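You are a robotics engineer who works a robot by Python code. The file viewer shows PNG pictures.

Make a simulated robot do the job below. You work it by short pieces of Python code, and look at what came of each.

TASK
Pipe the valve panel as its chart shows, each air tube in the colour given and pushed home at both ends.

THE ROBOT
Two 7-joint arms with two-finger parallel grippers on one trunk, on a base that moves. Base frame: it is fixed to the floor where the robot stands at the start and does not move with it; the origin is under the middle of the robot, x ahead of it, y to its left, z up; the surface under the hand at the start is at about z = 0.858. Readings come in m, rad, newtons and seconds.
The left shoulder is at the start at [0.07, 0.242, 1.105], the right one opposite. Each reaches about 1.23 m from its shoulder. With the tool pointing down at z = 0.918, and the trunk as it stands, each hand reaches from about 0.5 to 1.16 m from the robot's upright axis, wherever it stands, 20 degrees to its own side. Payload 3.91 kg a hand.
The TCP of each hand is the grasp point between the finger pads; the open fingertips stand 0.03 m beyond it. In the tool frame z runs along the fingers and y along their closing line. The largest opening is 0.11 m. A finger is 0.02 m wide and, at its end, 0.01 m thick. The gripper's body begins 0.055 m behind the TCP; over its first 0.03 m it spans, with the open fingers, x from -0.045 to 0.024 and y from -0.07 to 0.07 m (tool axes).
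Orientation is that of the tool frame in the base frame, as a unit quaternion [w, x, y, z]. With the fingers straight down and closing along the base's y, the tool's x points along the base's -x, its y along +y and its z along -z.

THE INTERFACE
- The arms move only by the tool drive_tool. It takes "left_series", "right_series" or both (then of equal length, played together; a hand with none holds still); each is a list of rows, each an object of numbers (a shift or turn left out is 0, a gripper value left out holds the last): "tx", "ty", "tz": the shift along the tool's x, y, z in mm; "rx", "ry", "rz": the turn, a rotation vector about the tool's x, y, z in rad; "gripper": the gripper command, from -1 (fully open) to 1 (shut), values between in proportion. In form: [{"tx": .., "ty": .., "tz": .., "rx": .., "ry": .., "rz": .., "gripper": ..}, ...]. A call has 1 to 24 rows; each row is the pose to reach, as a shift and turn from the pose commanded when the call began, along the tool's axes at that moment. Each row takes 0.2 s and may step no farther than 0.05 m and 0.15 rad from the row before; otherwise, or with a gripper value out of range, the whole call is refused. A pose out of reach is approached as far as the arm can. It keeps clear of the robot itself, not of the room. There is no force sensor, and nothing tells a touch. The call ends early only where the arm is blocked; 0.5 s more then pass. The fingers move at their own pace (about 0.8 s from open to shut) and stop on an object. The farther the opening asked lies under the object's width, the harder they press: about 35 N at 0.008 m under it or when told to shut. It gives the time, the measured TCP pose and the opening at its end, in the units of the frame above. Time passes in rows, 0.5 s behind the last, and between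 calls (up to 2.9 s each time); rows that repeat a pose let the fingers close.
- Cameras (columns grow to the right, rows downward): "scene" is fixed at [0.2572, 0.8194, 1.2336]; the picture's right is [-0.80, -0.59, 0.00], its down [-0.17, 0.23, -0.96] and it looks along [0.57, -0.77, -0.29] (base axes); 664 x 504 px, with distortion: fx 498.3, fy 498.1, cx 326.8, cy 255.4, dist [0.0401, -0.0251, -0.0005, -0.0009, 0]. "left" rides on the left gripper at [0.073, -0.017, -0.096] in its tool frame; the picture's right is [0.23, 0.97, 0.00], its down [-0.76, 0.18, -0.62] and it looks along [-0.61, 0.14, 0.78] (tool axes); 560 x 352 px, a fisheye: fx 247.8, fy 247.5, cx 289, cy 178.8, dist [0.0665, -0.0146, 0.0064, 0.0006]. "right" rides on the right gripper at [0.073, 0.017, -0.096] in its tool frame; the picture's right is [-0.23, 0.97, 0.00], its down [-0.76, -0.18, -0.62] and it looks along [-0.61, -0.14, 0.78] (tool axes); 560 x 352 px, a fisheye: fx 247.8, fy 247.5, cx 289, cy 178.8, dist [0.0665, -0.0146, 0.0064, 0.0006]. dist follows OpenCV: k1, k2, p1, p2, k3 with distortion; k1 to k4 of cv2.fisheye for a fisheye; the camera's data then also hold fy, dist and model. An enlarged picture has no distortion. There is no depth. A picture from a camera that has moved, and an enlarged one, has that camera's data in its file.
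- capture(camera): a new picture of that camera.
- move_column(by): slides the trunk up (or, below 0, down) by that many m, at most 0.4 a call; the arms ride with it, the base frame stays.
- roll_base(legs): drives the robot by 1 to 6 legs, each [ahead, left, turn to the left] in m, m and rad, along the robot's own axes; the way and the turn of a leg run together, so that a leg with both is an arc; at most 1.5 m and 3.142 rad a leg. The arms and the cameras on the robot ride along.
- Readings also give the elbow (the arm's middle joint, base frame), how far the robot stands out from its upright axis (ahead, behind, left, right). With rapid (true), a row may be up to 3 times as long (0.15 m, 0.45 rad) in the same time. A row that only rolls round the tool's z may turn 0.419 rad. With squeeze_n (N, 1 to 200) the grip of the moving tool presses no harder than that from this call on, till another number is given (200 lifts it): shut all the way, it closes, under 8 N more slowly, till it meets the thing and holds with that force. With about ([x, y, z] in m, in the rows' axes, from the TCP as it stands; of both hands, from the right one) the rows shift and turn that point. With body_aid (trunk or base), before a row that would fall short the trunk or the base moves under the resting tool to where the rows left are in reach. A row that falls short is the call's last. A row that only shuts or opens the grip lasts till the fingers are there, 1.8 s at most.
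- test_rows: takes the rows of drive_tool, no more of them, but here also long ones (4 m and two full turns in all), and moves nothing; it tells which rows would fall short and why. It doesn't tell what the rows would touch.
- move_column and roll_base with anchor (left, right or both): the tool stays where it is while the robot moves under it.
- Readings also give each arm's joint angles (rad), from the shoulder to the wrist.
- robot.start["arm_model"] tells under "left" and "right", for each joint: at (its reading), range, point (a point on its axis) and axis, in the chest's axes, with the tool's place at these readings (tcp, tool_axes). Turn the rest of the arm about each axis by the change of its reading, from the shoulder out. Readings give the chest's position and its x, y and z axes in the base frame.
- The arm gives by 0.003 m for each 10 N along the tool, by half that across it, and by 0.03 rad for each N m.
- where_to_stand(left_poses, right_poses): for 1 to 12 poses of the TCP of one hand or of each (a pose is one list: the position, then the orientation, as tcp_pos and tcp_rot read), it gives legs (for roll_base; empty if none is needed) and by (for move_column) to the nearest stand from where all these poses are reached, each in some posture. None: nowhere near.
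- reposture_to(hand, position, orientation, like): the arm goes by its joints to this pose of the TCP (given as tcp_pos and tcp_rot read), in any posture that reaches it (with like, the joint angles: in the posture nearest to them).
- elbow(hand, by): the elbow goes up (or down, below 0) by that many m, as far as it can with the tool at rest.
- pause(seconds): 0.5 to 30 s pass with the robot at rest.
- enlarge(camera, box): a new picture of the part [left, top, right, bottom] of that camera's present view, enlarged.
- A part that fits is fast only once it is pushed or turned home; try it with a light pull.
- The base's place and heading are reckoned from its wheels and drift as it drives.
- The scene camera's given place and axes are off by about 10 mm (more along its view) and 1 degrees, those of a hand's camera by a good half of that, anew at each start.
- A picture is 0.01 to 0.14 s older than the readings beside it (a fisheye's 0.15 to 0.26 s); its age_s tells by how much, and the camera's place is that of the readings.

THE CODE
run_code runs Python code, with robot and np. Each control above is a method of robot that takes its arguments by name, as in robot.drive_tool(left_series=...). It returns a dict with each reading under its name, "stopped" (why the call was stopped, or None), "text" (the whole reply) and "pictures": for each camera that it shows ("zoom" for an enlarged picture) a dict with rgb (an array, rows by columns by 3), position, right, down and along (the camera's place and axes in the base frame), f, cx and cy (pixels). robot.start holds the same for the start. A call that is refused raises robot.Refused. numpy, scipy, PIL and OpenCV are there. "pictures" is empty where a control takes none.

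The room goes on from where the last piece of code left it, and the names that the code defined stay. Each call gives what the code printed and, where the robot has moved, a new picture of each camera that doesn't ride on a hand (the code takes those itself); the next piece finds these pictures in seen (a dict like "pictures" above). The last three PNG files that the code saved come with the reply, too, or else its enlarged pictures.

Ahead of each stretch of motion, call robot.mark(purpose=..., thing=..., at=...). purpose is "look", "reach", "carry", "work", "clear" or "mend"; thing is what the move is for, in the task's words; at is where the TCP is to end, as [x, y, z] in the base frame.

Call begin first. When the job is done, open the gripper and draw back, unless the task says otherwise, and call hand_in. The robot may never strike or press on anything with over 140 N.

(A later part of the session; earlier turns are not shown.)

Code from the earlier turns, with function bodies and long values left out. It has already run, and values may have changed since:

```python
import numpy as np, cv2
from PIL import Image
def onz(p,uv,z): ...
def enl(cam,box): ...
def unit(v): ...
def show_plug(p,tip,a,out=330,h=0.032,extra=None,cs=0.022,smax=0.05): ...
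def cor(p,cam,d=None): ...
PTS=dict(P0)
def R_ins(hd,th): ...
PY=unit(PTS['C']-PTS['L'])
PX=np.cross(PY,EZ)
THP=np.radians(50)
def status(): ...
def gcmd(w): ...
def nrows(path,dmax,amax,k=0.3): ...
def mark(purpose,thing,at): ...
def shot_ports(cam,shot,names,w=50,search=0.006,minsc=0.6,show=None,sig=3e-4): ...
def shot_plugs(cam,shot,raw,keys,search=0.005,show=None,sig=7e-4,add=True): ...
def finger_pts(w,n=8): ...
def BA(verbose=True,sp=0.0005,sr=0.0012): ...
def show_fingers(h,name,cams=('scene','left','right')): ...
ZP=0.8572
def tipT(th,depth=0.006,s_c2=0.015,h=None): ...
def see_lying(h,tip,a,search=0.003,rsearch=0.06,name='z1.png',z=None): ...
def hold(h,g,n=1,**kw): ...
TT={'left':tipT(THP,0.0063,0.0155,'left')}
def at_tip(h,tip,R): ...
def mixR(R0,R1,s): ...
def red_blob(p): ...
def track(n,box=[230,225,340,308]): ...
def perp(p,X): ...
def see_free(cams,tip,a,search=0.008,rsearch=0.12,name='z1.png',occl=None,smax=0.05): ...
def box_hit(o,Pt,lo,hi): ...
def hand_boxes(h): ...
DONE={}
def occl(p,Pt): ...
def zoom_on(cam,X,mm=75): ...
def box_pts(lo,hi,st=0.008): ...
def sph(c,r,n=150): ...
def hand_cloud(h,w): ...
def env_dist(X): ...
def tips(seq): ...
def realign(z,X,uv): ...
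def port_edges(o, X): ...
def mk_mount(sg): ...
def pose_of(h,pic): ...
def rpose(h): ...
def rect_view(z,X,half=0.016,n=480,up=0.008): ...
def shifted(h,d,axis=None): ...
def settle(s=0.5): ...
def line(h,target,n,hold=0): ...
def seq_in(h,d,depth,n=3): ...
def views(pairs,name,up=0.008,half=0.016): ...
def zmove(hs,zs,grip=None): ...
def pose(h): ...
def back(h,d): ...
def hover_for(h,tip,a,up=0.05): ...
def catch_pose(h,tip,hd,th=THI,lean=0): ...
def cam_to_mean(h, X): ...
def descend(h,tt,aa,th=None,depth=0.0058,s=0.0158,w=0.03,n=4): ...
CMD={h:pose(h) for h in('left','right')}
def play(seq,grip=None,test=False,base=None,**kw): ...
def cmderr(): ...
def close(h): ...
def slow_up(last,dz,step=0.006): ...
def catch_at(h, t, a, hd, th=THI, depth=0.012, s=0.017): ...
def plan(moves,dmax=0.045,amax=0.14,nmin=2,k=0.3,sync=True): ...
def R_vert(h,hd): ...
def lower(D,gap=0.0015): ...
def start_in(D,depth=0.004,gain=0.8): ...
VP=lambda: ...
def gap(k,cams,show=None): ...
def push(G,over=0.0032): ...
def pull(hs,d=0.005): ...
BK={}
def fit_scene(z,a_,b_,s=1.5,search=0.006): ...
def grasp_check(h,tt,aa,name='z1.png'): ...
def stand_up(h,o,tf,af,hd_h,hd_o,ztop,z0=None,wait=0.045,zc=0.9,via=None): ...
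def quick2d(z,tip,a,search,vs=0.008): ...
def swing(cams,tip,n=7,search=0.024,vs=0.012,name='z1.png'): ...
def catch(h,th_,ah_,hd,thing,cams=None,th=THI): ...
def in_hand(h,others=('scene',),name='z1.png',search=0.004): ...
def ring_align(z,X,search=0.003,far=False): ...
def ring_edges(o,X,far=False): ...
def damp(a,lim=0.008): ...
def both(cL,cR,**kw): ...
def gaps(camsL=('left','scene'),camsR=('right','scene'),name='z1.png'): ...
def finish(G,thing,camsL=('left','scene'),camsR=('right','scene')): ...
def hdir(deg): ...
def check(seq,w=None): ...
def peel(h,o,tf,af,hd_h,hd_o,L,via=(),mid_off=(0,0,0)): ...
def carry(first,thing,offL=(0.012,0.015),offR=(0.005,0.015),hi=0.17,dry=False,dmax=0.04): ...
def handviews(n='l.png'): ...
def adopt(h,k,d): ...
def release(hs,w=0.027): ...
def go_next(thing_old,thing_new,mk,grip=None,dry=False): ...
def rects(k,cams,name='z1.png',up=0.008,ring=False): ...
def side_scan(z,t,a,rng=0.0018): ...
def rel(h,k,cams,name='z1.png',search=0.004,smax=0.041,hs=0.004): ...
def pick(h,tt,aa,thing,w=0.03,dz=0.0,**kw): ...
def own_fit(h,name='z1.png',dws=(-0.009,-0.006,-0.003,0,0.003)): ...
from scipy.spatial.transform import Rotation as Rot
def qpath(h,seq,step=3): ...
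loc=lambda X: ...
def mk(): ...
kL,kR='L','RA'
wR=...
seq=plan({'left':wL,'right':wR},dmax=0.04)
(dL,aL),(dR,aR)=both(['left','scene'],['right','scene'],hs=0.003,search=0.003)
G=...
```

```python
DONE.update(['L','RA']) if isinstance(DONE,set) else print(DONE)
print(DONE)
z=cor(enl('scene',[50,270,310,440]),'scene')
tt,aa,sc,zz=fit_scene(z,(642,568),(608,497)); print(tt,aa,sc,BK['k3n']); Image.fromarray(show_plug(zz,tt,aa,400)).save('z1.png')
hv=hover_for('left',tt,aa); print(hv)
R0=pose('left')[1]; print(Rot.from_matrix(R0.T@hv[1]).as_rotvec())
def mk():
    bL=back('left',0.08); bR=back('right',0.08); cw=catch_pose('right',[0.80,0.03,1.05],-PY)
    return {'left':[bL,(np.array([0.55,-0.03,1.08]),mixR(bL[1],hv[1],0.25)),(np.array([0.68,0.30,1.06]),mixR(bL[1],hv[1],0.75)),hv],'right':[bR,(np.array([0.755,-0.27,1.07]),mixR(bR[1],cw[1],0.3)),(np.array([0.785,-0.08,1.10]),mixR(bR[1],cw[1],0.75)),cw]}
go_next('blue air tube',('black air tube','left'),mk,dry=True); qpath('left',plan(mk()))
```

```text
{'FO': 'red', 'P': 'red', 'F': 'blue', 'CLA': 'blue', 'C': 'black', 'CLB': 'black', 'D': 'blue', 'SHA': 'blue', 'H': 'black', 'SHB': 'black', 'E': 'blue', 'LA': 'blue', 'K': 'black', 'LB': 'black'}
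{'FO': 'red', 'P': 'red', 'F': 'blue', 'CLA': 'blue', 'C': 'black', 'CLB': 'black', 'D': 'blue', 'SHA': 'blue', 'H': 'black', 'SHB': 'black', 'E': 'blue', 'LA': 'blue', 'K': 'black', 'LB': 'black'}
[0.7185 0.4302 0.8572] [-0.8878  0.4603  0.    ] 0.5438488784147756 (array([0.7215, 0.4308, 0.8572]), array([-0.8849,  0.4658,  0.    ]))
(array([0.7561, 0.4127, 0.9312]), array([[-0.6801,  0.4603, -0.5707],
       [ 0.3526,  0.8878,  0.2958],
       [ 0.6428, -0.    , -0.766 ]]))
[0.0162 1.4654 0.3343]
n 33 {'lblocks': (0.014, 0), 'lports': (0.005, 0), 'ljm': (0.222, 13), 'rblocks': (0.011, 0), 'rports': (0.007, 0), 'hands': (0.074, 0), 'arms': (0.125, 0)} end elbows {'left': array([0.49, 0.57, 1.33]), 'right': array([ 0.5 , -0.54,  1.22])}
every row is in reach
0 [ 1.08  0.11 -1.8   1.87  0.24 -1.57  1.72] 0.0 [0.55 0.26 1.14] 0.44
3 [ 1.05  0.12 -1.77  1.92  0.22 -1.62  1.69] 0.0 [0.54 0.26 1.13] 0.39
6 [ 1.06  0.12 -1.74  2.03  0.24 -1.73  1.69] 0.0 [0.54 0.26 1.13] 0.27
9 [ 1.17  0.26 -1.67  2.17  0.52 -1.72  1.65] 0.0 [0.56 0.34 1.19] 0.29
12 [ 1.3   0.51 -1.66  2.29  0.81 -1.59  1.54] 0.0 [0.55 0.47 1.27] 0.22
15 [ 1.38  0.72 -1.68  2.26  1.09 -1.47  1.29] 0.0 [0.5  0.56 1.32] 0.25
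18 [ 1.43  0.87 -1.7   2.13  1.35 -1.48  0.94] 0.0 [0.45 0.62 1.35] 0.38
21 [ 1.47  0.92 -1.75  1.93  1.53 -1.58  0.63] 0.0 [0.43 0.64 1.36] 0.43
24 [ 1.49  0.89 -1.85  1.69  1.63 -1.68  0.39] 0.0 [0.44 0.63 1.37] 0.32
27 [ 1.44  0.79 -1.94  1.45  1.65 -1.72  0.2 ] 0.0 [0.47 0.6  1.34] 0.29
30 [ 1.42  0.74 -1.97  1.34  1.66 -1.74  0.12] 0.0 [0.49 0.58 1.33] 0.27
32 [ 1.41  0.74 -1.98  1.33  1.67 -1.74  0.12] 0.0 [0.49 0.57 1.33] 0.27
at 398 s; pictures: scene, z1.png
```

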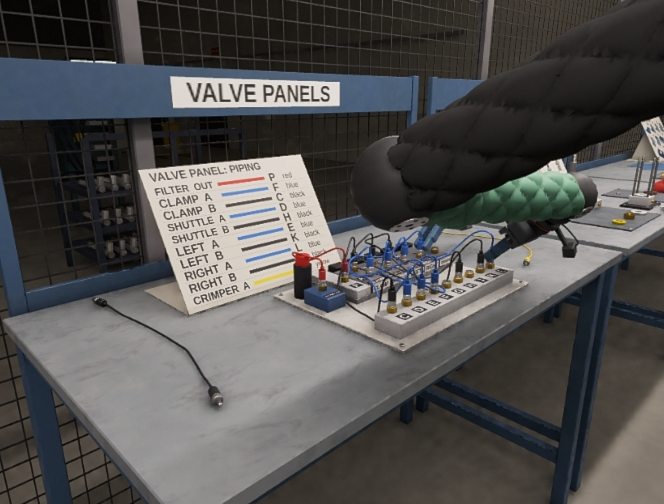

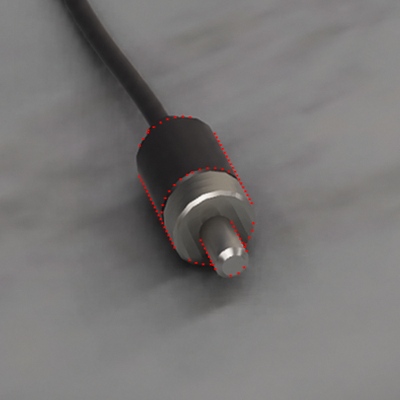

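```python
DONE.update({'L':'blue','RA':'blue'})
ok=go_next('blue air tube',('black air tube','left'),mk,grip={'left':{12:gcmd(0.032)},'right':{12:gcmd(0.06)}})
if ok:
    tt,aa=see_lying('left',tt,aa,search=0.005,rsearch=0.12); handviews()
```

```text
spring {'left': array([-0.6,  0.7,  1.7]), 'right': array([1. , 2.2, 0.5])} 0.0266 0.0265
n 33 {'lblocks': (0.016, 0), 'lports': (0.004, 2), 'ljm': (0.222, 13), 'rblocks': (0.011, 0), 'rports': (0.004, 1), 'hands': (0.074, 0), 'arms': (0.125, 0)} end elbows {'left': array([0.49, 0.57, 1.33]), 'right': array([ 0.5 , -0.54,  1.22])}
every row is in reach
left [0.7539 0.4122 0.9313] [-0.332  0.221  0.914  0.081] w 0.0318 q [ 1.28  0.78 -1.73  1.38  1.53 -1.86  0.16] el [0.46 0.6  1.29]
right [0.7935 0.0106 1.0958] [ 0.291 -0.597  0.706  0.245] w 0.0594 q [ 1.7   0.6  -2.06  1.77  2.05 -0.41 -0.62] el [ 0.54 -0.52  1.45]
t 407.5 chest [0.0157, 0.0018, 1.4062]
plug [0.716  0.4296 0.8572] [-0.8867  0.4624  0.    ] score 0.45 free z [0.7159 0.43   0.8542] 0.53
at 408 s; pictures: scene, z1.png, l.png
```

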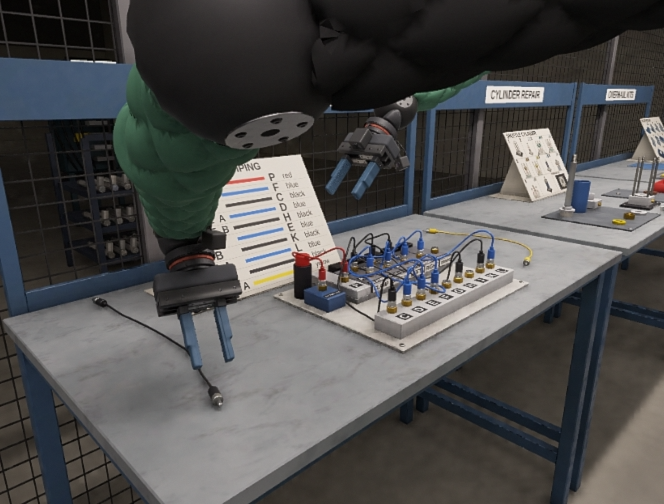

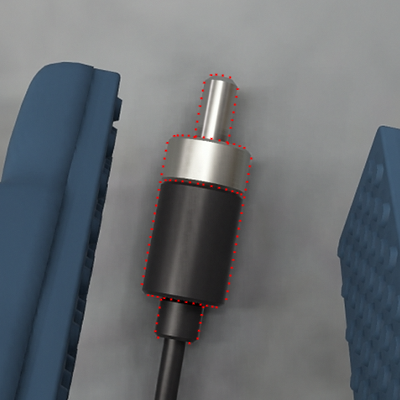

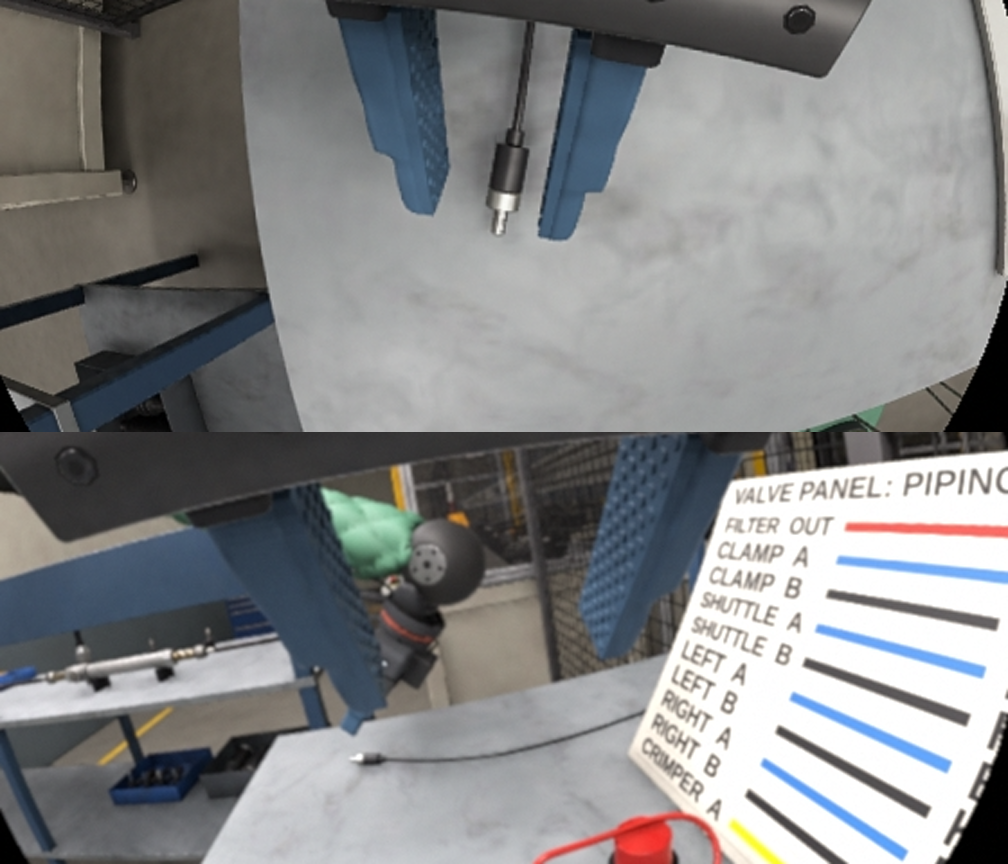

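```python
ok=pick('left',tt,aa,'black air tube',s=0.0168,dz=-0.0003); print(ok); status()
p,R=pose('left'); Rh=R_ins(-PX,THP)
w=[(p+[-0.005,0,0.04],R),at_tip('left',np.array([0.665,0.35,1.01]),mixR(R,Rh,0.5)),at_tip('left',np.array([0.675,0.29,1.172]),Rh)]
seq=plan({'left':w},dmax=0.04); check(seq); print(play(seq,test=True)); qpath('left',seq)
```

```text
plug minus wanted: along 2.5 side -1.0 up -4.9 score 0.42 c1 z 0.8521
correct [-0.0027  0.0002 -0.0028]
plug minus wanted: along 1.5 side 0.8 up 0.5 score 0.45 c1 z 0.8495
width 0.0132
True
left [0.758  0.4111 0.8798] [-0.332  0.221  0.913  0.081] w 0.0132 q [ 1.24  0.74 -1.75  1.3   1.51 -1.8   0.13] el [0.47 0.58 1.26]
right [0.7936 0.0106 1.0957] [ 0.291 -0.598  0.706  0.246] w 0.0594 q [ 1.7   0.6  -2.06  1.77  2.05 -0.41 -0.62] el [ 0.53 -0.52  1.45]
t 411.2 chest [0.0153, 0.0009, 1.4039]
n 18 {'ltable': (0.001, 0), 'ljm': (0.107, 17), 'hands': (0.227, 8), 'arms': (0.262, 5)} end elbows {'left': array([0.26, 0.75, 1.37]), 'right': array([ 0.51, -0.55,  1.29])}
every row is in reach
0 [ 1.26  0.72 -1.8   1.26  1.54 -1.78  0.11] 0.0 [0.48 0.57 1.26] 0.23
3 [ 1.37  0.78 -1.88  1.39  1.61 -1.74  0.17] 0.0 [0.47 0.6  1.31] 0.27
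6 [ 1.43  0.98 -1.8   1.77  1.48 -1.5   0.42] 0.0 [0.4  0.67 1.35] 0.51
9 [ 1.42  1.14 -1.69  2.08  1.24 -1.29  0.68] 0.0 [0.33 0.72 1.36] 0.44
12 [ 1.39  1.25 -1.58  2.29  0.93 -1.14  0.94] 0.0 [0.28 0.74 1.37] 0.22
15 [ 1.35  1.29 -1.5   2.4   0.67 -1.07  1.15] 0.0 [0.26 0.75 1.37] 0.12
17 [ 1.34  1.29 -1.48  2.41  0.65 -1.07  1.17] 0.0 [0.26 0.75 1.37] 0.11
at 411 s; pictures: scene, z1.png
```

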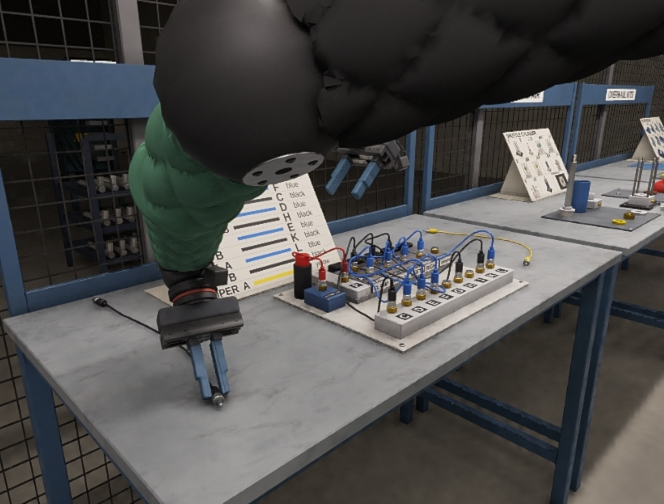

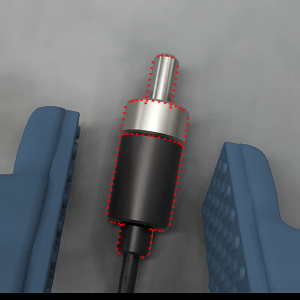

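```python
w=[(p+[-0.005,0,0.04],R),at_tip('left',np.array([0.67,0.36,1.01]),mixR(R,Rh,0.5)),at_tip('left',np.array([0.68,0.31,1.172]),Rh)]
seq=plan({'left':w},dmax=0.04); t=play(seq,test=True); print(t)
if 'every row' in t:
    mark('carry','black air tube',w[-1][0]); play(seq); settle(); status()
    zs=zoom_on('scene',np.array([0.86,0.33,ZP]),260); Image.fromarray(zs['rgb']).resize((int(zs['rgb'].shape[1]*1.5),int(zs['rgb'].shape[0]*1.5))).save('zs.png')
    in_hand('left',[],name='z2.png'); handviews()
```

```text
every row is in reach
left [0.6562 0.3164 1.2176] [ 0.421  0.08   0.903 -0.037] w 0.0132 q [ 1.28  1.33 -1.41  2.41  0.67 -1.05  1.12] el [0.23 0.76 1.37]
right [0.7935 0.0107 1.0958] [ 0.291 -0.597  0.706  0.245] w 0.0594 q [ 1.69  0.6  -2.06  1.76  2.06 -0.42 -0.63] el [ 0.53 -0.52  1.44]
t 415.6 chest [0.0113, 0.003, 1.404]
left [19.16 -1.71 46.86] was [18.6 -1.8 46.5] ang 50.0 0.1 0.73
at 416 s; pictures: scene, zs.png, z2.png, l.png
```

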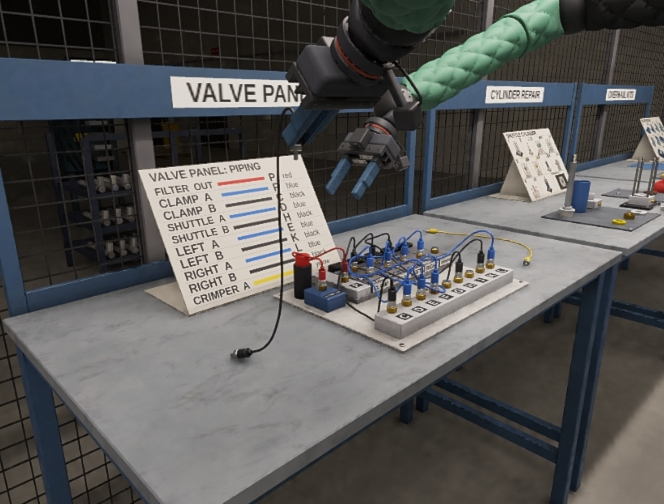

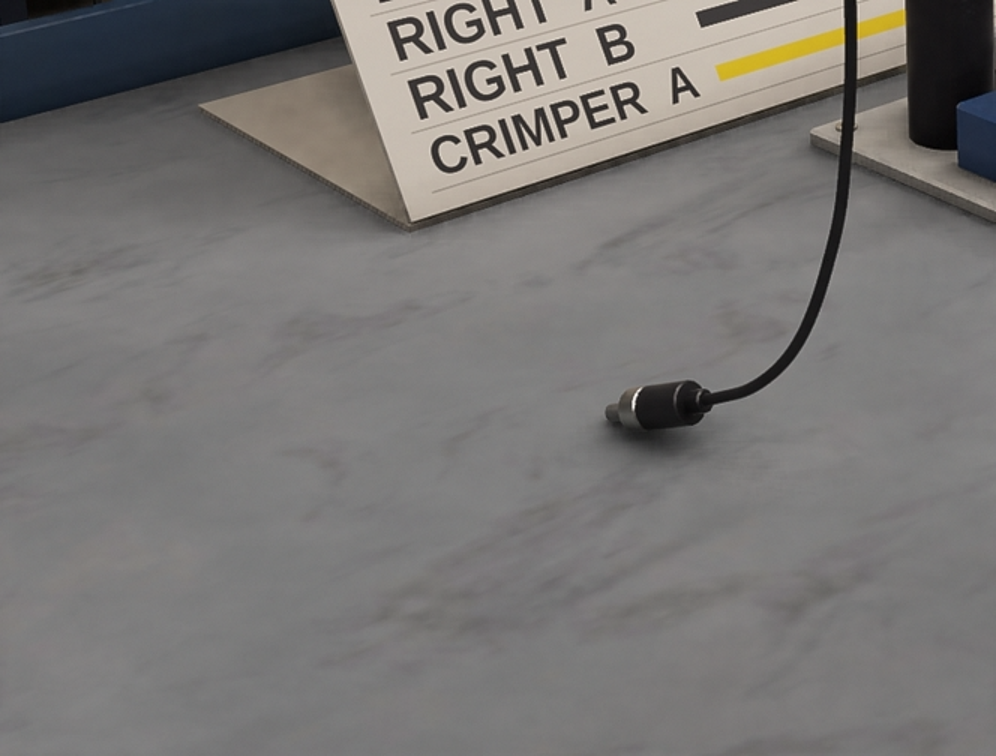

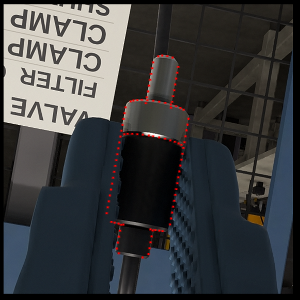

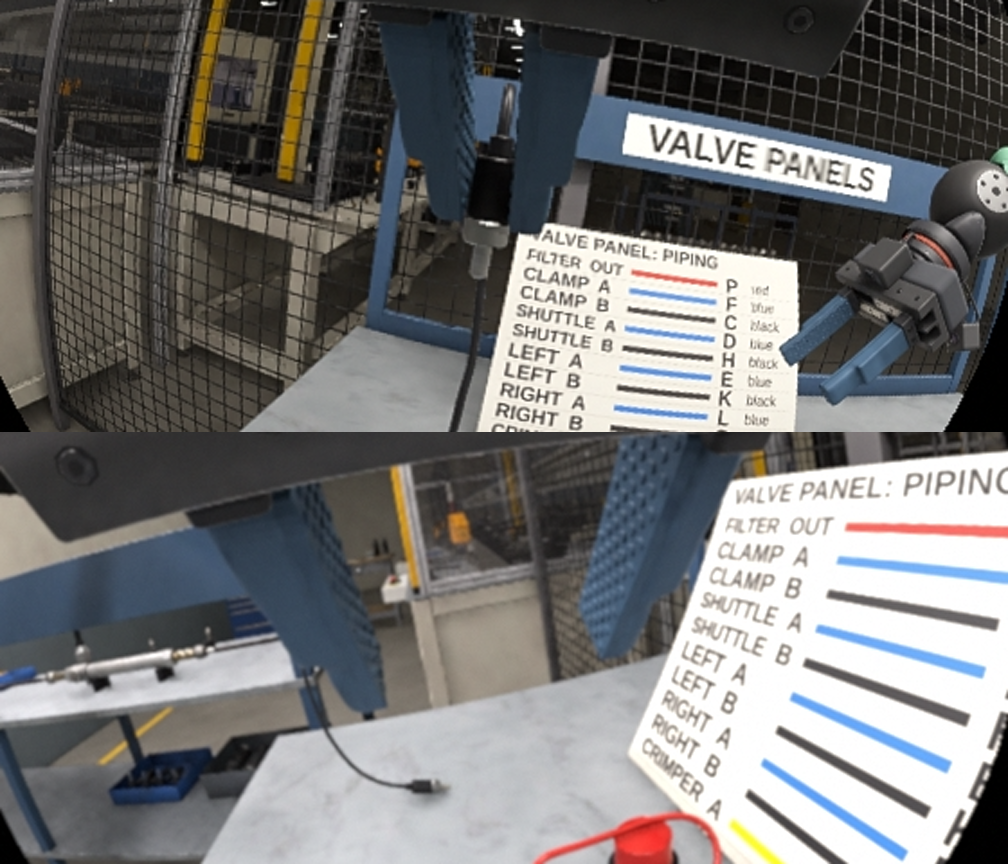

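```python
tf=onz(zs,np.array([(609,413)])/1.5,0.854)[0]; rf=onz(zs,np.array([(692,402)])/1.5,0.864)[0]; af=unit((tf-rf)*[1,1,0]); print(tf,rf,af,np.linalg.norm(tf-rf))
seq,hang=stand_up('left','right',tf,af,-PX,-PY,1.282,z0=1.185,via=[catch_pose('right',[0.815,0.20,1.02],-PY)])
cw=seq['right'][-1]; seq['right']=plan({'right':[catch_pose('right',[0.812,0.20,1.015],-PY),cw]},dmax=0.04,nmin=20)['right']
print(hang,cw[0]); check(seq); print(play(seq,test=True))
cl=hand_cloud('right',0.06); print([round(float(env_dist(cl@R.T+p)['knob']),3) for p,R in seq['right']])
```

```text
[0.8136 0.3214 0.854 ] [0.7825 0.3127 0.864 ] [ 0.9629  0.2698 -0.    ] 0.033740236643114825
[0.8001 0.3177 0.854 ] [0.7894 0.2569 0.9543]
n 29 {'ljm': (0.134, 0), 'hands': (0.135, 12), 'arms': (0.157, 14)} end elbows {'left': array([0.3 , 0.73, 1.37]), 'right': array([ 0.55, -0.32,  1.17])}
every row is in reach
[0.126, 0.125, 0.122, 0.119, 0.117, 0.114, 0.114, 0.117, 0.122, 0.129, 0.132, 0.124, 0.115, 0.106, 0.099, 0.096, 0.096, 0.096, 0.095, 0.094]
at 416 s; pictures: scene
```

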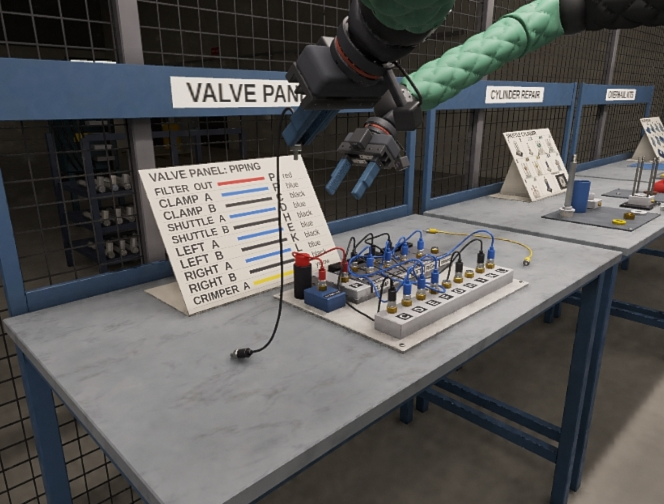

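```python
mark('carry','black air tube',seq['left'][-1][0]); play(seq); settle(2.0); status()
th_,ah_=swing(['scene','right'],[hang[0],hang[1],0.9],n=5); handviews()
```

```text
left [0.7573 0.3268 1.3266] [ 0.419  0.078  0.904 -0.036] w 0.0132 q [ 1.47  1.21 -1.35  2.19  0.94 -1.11  0.93] el [0.29 0.74 1.39]
right [0.791  0.2572 0.9542] [ 0.294 -0.594  0.708  0.244] w 0.0594 q [ 1.56  0.1  -2.18  1.42  1.98 -0.18 -0.4 ] el [ 0.61 -0.27  1.38]
t 424.8 chest [0.014, 0.0054, 1.4068]
scene lat [ 0.9  0.4 -2.4  0.9  0. ] vert [4.8 3.5 2.4 4.7 3.8] sc [0.69 0.67 0.67 0.69 0.67]
right lat [-9.1 -5.3 -2.6 -8.6 -5.7] vert [2.  2.3 1.8 2.1 2.2] sc [0.64 0.68 0.67 0.65 0.69]
mean tip [0.7968 0.3226 0.8978] [ 0.0544  0.024  -0.9982] [0.9 0.9]
at 427 s; pictures: scene, z1.png, l.png
```

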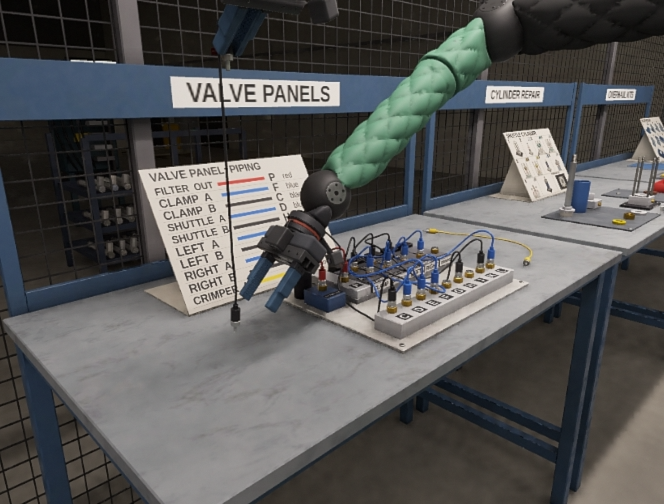

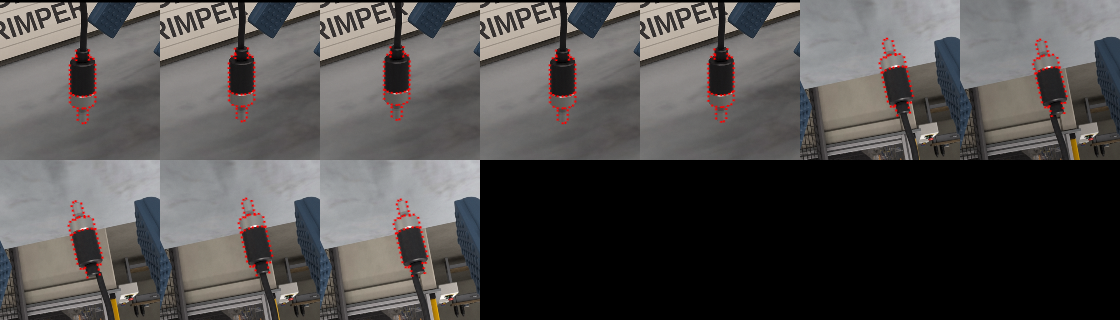

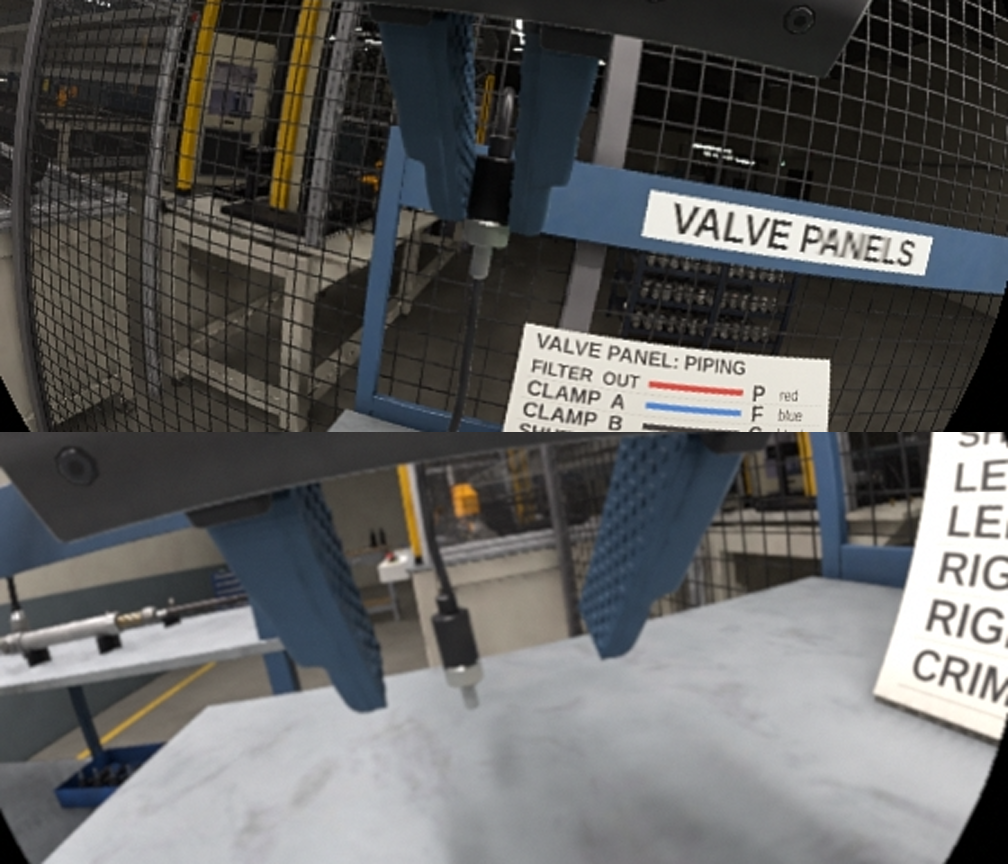

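```python
ok=catch('right',th_,ah_,-PY,'black air tube'); print(ok); status()
if ok:
    in_hand('right',['scene'],name='z1.png'); in_hand('left',['scene'],name='z2.png')
```

```text
n 5 {'hands': (0.211, 4), 'arms': (0.207, 4)} end elbows {'left': array([0.3 , 0.74, 1.39]), 'right': array([ 0.6 , -0.26,  1.27])}
view scores [np.float64(0.63), np.float64(0.52)] tri res mm [0.7 0.7]
plug [0.7982 0.3228 0.898 ] [ 0.0647  0.0341 -0.9973] 0.55
off: toward hand 1.1 side -1.0 up -1.5
width 0.0136
True
left [0.7573 0.3268 1.3266] [ 0.419  0.077  0.904 -0.036] w 0.0132 q [ 1.47  1.21 -1.35  2.19  0.94 -1.11  0.93] el [0.3  0.74 1.39]
right [0.7917 0.3077 0.9443] [ 0.306 -0.59   0.701  0.259] w 0.0136 q [ 1.49  0.04 -2.12  1.34  2.   -0.2  -0.44] el [ 0.61 -0.24  1.35]
t 430.6 chest [0.0132, 0.0064, 1.4056]
   scene shift [ 0.9 -2.5] turn 0.4 0.46
right [22.67  0.09 43.1 ] was [19.5 -0.2 43.1] ang 44.0 0.2 0.50
   scene shift [-0.7  0.6] turn -0.2 0.48
left [18.88 -1.74 47.72] was [19.2 -1.7 46.9] ang 50.2 -0.0 0.57
at 431 s; pictures: scene, z3.png, z1.png, z2.png
```

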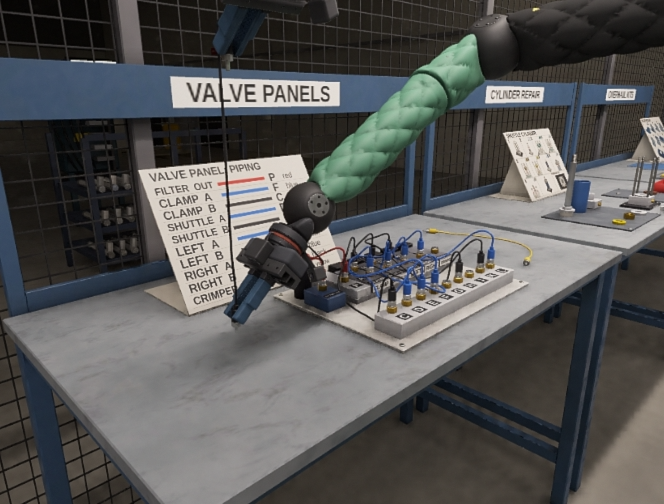

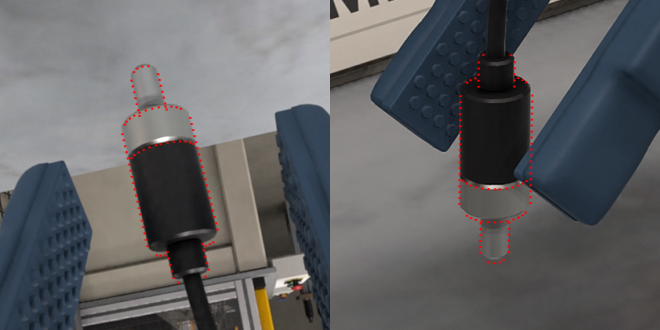

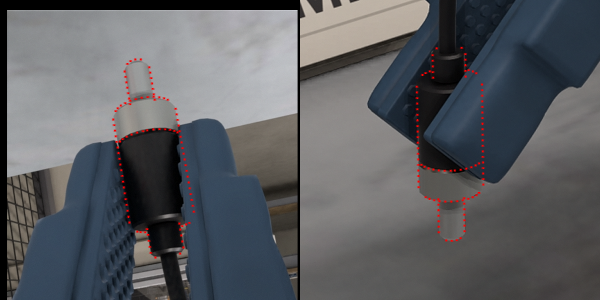

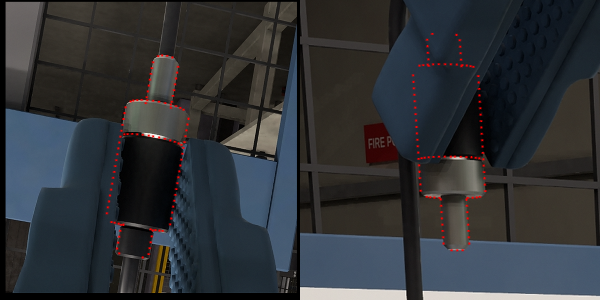

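```python
kL,kR='G','RB'
first=[([0.72,0.32,1.28],[0.81,0.295,1.0],1),([0.65,0.10,1.18],[0.83,0.07,1.13],1)]
carry(first,'black air tube',dry=True)
```

```text
n 39 {'lblocks': (0.035, 38), 'lports': (0.015, 35), 'ljm': (0.06, 15), 'rblocks': (0.032, 38), 'rports': (0.019, 38), 'hands': (0.09, 13), 'arms': (0.138, 12)} end elbows {'left': array([0.48, 0.45, 1.11]), 'right': array([ 0.36, -0.65,  1.2 ])}
boot span [0.384 0.382 0.378 0.371 0.361 0.347 0.331 0.314 0.298 0.283 0.264 0.244 0.225 0.209 0.198 0.192 0.19  0.189 0.19  0.192 0.195 0.2   0.206 0.213
 0.219 0.224 0.227 0.228 0.229 0.229 0.23  0.231 0.232 0.232 0.232 0.233 0.233 0.233 0.233]
every row is in reach
at 431 s; pictures: scene
```

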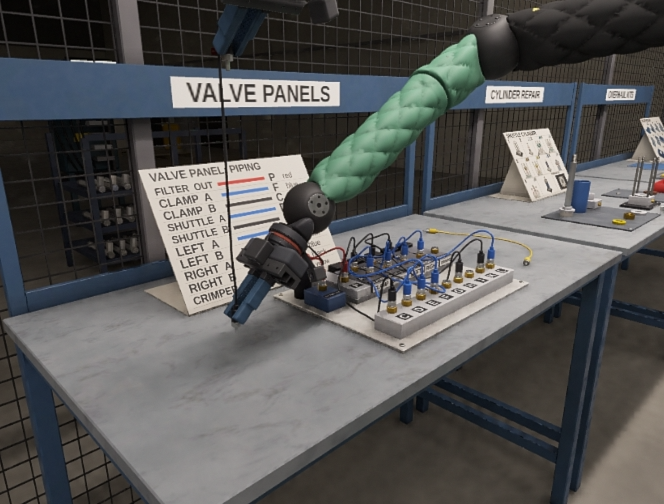

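```python
first=[([0.73,0.32,1.28],[0.81,0.295,1.0],1),([0.67,0.10,1.17],[0.84,0.06,1.13],1)]
if carry(first,'black air tube'):
    handviews()
    (dL,aL),(dR,aR)=both(['left','scene'],['right','scene','left'],search=0.006)
```

```text
n 39 {'lblocks': (0.035, 38), 'lports': (0.015, 35), 'ljm': (0.107, 15), 'rblocks': (0.032, 38), 'rports': (0.019, 38), 'hands': (0.078, 14), 'arms': (0.133, 12)} end elbows {'left': array([0.48, 0.45, 1.11]), 'right': array([ 0.36, -0.65,  1.2 ])}
boot span [0.384 0.382 0.378 0.371 0.361 0.346 0.33  0.312 0.295 0.28  0.26  0.238 0.217 0.199 0.186 0.179 0.177 0.179 0.183 0.187 0.192 0.198 0.204 0.212
 0.218 0.224 0.227 0.229 0.229 0.229 0.23  0.231 0.232 0.232 0.232 0.233 0.233 0.233 0.233]
every row is in reach
left [ 0.5992 -0.0742  0.9521] [ 0.423  0.076  0.902 -0.035] w 0.0132 q [ 1.04  0.45 -1.76  2.12  0.05 -1.52  1.64] el [0.5  0.44 1.15]
right [ 0.7922 -0.2482  0.9562] [ 0.288 -0.596  0.709  0.241] w 0.0136 q [ 1.41  0.93 -1.93  1.64  2.24 -0.59 -1.22] el [ 0.41 -0.66  1.33]
t 440.6 chest [0.0124, -0.0029, 1.4054]
  left/G hole 0.55 [-0.8  0.6] ring 0.76 [-0.7  0.5] plug 0.67 side 0.68 (0.0) shift [-1.   0.4] 
  scene/G hole 0.77 [-0.  0.] ring 0.67 [-0.1 -0.2] plug 0.67 side 0.82 (0.0) shift [1.3 0.4] 
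left G tip-port mm [0.96 0.48 5.78] res [0.19 0.12] | joint [0.89 0.47 5.64] axis [-0.005  0.001] | pred [ 2.8 -0.6  5.5] views 2
  right/RB hole 1.22 [ 0.6 -1.3] ring 0.62 [ 0.7 -1. ] plug 0.59 side 0.72 (0.0) shift [ 0.3 -0.4] 
  scene/RB hole 0.08 [0.3 1. ] ring 0.00 [0. 0.] plug 0.08 side 0.17 (-1.1) shift [4.4 2.9] DROPPED
  left/RB hole 0.61 [-0.7  0.6] ring 0.68 [-0.8  0.7] plug 0.65 side 0.79 (0.0) shift [-1.  -0.5] 
right RB tip-port mm [0.38 0.22 7.28] res [0.23 0.16] | joint [0.3  0.34 7.36] axis [-0.004  0.014] | pred [-0.2 -0.6  7. ] views 2
at 441 s; pictures: scene, l.png, z1.png
```

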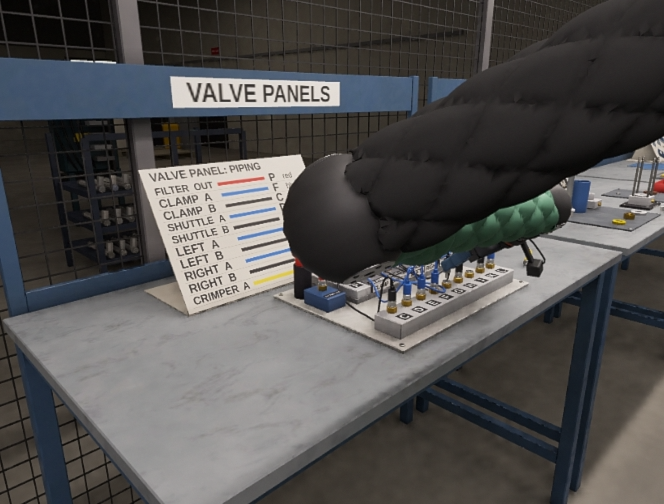

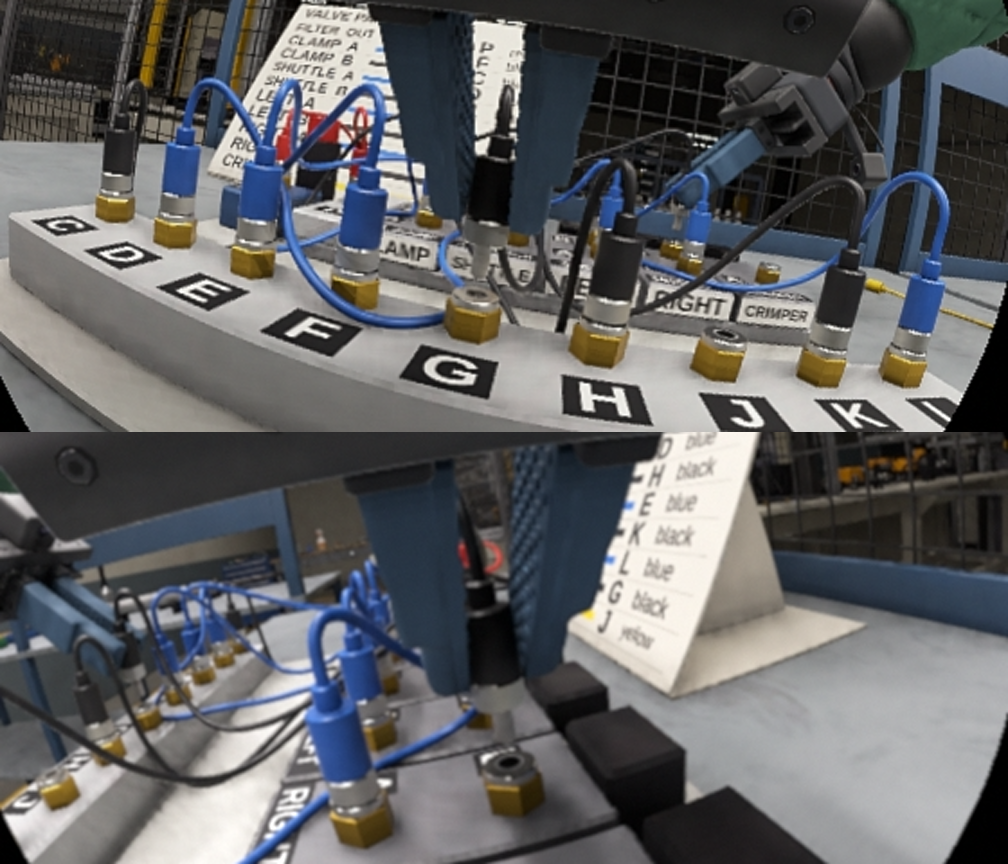

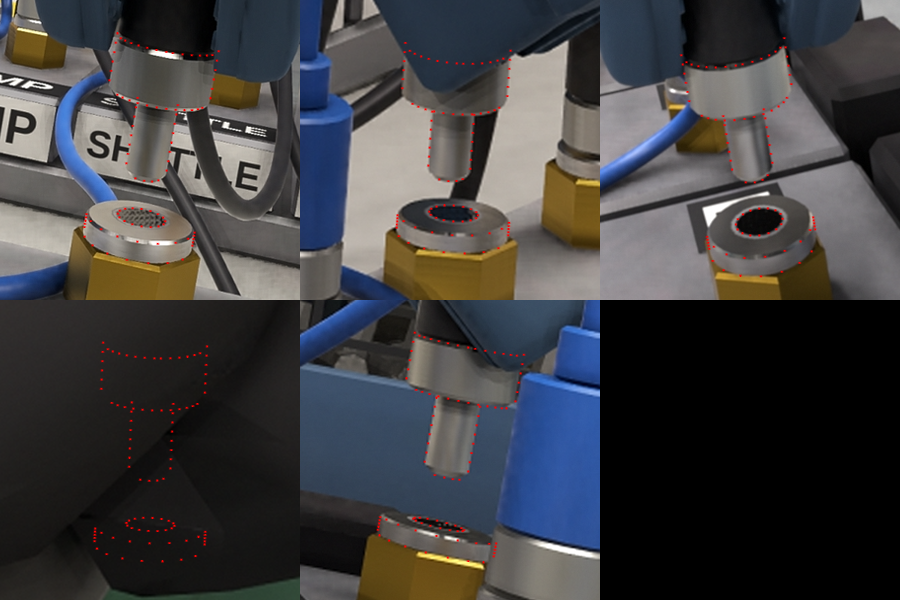

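```python
adopt('left',kL,dL); adopt('right',kR,dR)
lower({'left':(dL,None),'right':(dR,None)},gap=0.002)
(dL,aL),(dR,aR)=both(['left','scene'],['right','left'],hs=0.003,search=0.003); handviews()
```

```text
left TT [ 0.0199 -0.001   0.046 ]
right TT [ 0.0218 -0.0003  0.0435]
  left/G hole 0.59 [-1.5 -0.1] ring 0.72 [-1.5 -0.3] plug 0.58 side 0.64 (-0.0) shift [-0.6  0.1] 
  scene/G hole 0.71 [-0.  0.] ring 0.67 [-0.1 -0.2] plug 0.67 side 0.79 (0.0) shift [-0.9  0.5] 
left G tip-port mm [-0.26 -0.08  1.58] res [0.03 0.27] | joint [-0.43 -0.02  1.34] axis [-0.015  0.003] | pred [-1.  -0.6  1.8] views 2
  right/RB hole 1.07 [ 1.  -0.9] ring 0.60 [ 1.1 -0.5] plug 0.57 side 0.70 (0.0) shift [ 0.6 -0.2] 
  left/RB hole 0.59 [-2.1  0.4] ring 0.70 [-2.4  0.4] plug 0.65 side 0.77 (0.0) shift [-0.6 -0.3] 
right RB tip-port mm [0.74 0.12 2.5 ] res [0.21 0.02] | joint [0.75 0.18 2.46] axis [0.005 0.013] | pred [ 0.  -0.2  2.3] views 2
at 442 s; pictures: scene, z1.png, l.png
```

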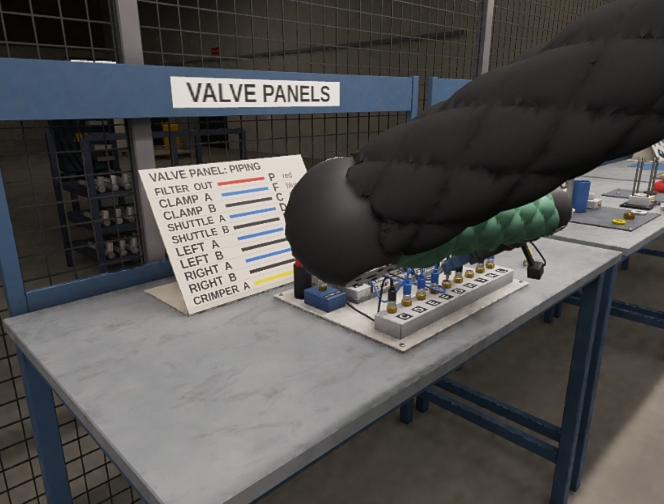

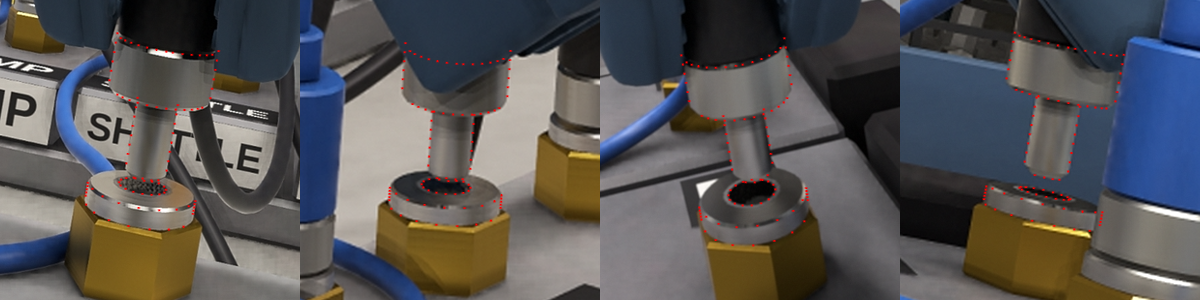

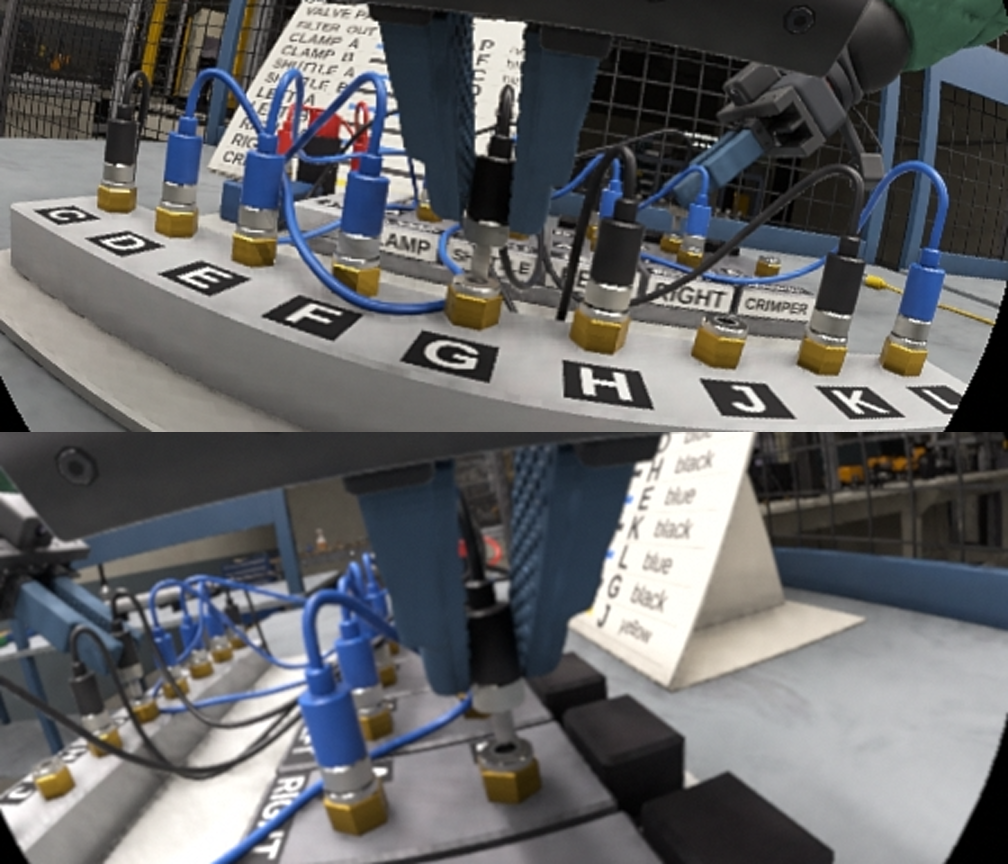

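```python
mark('work','black air tube',pose('right')[0]-[0,0,0.014]); start_in({'left':dL,'right':dR})
G=gaps(camsR=('right',)); print(G)
if max(G.values())<0.0102:
    G=finish(G,'black air tube',camsL=('left',),camsR=('right',)); print(G)
handviews()
```

```text
G [('left', 9.0, 0.65, 0.77), ('scene', 8.6, 0.55, 0.64)]
RB [('right', 8.7, 0.54, 0.66)]
{'left': 0.008800000000000004, 'right': 0.008700000000000003}
G [('left', -0.8, 0.74, 0.81)]
RB [('right', 0.9, 0.61, 0.68)]
{'left': -0.0007999999999999999, 'right': 0.0009000000000000008}
at 445 s; pictures: scene, z1.png, l.png
```

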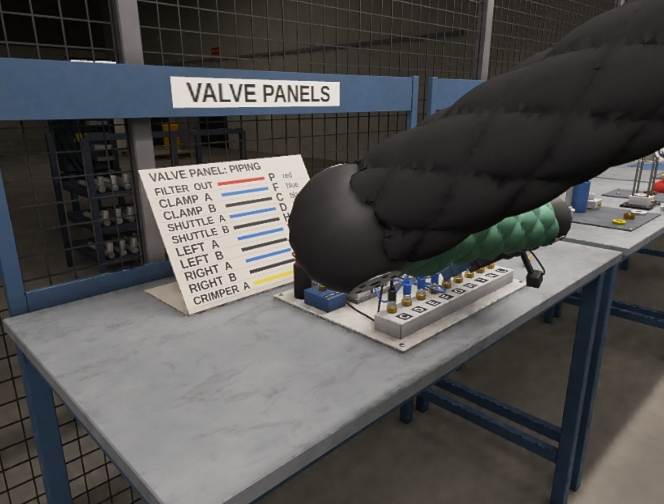

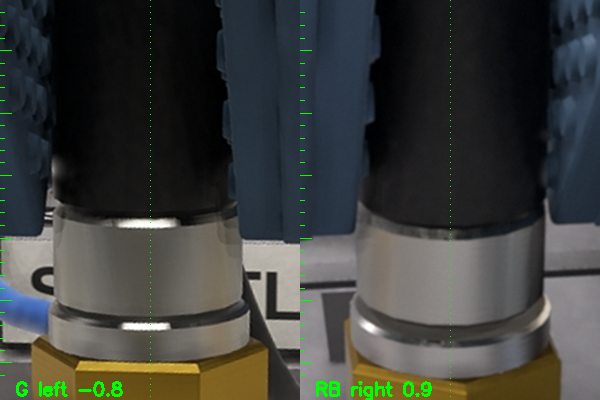

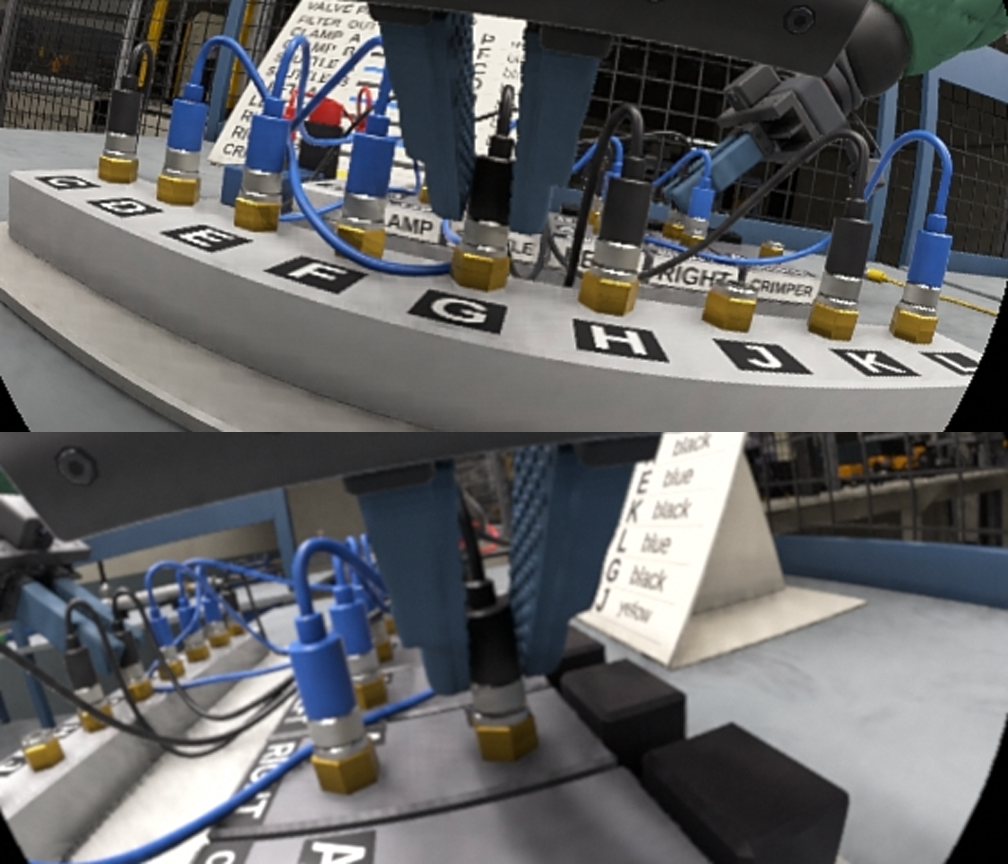

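```python
p,R=pose('right'); print('tip-port by arm',np.round((p+R@TT['right']-PTS['RB'])*1e3,1), 'cmd-meas',np.round((CMD['right'][0]-p)*1e3,1))
p,R=pose('left'); print('tip-port by arm',np.round((p+R@TT['left']-PTS['G'])*1e3,1), 'cmd-meas',np.round((CMD['left'][0]-p)*1e3,1))
ims=[]
for cam,k in (('right','RB'),('right','RA'),('left','RB'),('left','RA')):
    z=zoom_on(cam,PTS[k]+[0,0,0.003],34); ims.append(np.array(Image.fromarray(z['rgb']).resize((400,int(400*z['rgb'].shape[0]/z['rgb'].shape[1])))))
Image.fromarray(np.hstack([i[:min(j.shape[0] for j in ims)] for i in ims])).save('z2.png')
```

```text
tip-port by arm [  0.1  -0.7 -11.8] cmd-meas [ 0.4  1.4 -4.3]
tip-port by arm [ -1.   -0.5 -12.1] cmd-meas [-0.6  2.5 -2.2]
at 445 s; pictures: z2.png
```

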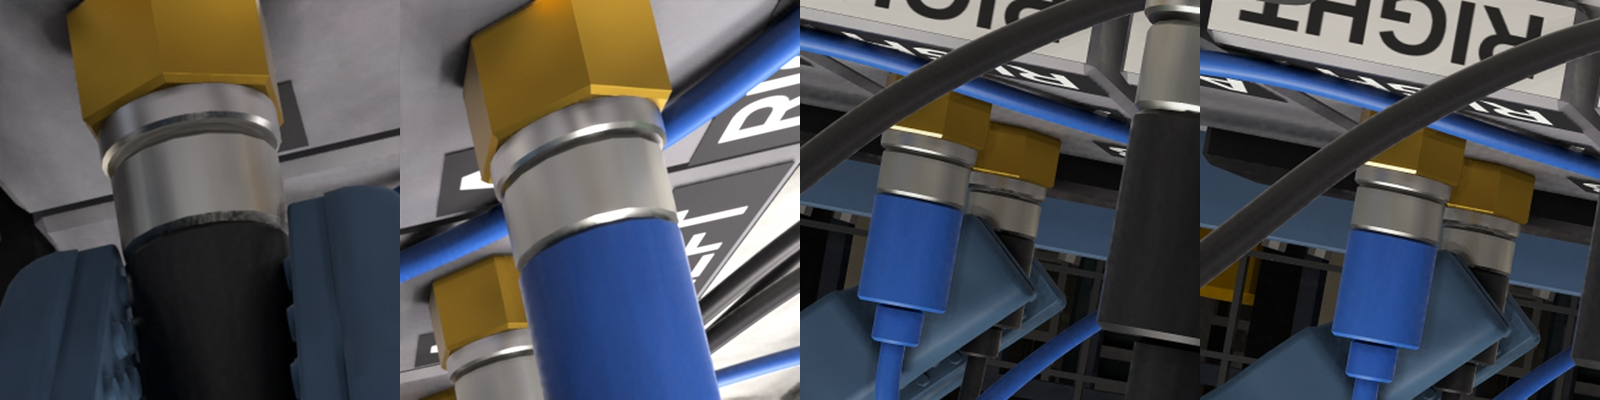

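```python
play({'left':[(pose('left')[0]+[0,0,d],pose('left')[1]) for d in (0.0033,0.0055)],'right':[(pose('right')[0]+[0,0,d],pose('right')[1]) for d in (0.0042,0.007)]}); settle()
G=gaps(('left',),('right',),name='z2.png'); print(G)
for h,k in (('left','G'),('right','RB')):
    p,R=pose(h); print(h,'tip-port by arm',np.round((p+R@TT[h]-PTS[k])*1e3,1), 'cmd-meas',np.round((CMD[h][0]-p)*1e3,1))
```

```text
G [('left', 0.4, 0.62, 0.82)]
RB [('right', 1.1, 0.56, 0.66)]
{'left': 0.0004000000000000006, 'right': 0.0011000000000000012}
left tip-port by arm [ -1.2  -0.4 -12.3] cmd-meas [-1.2  2.6  3.1]
right tip-port by arm [  0.4  -0.3 -11.7] cmd-meas [0.2 0.5 2.4]
at 447 s; pictures: scene, z2.png
```

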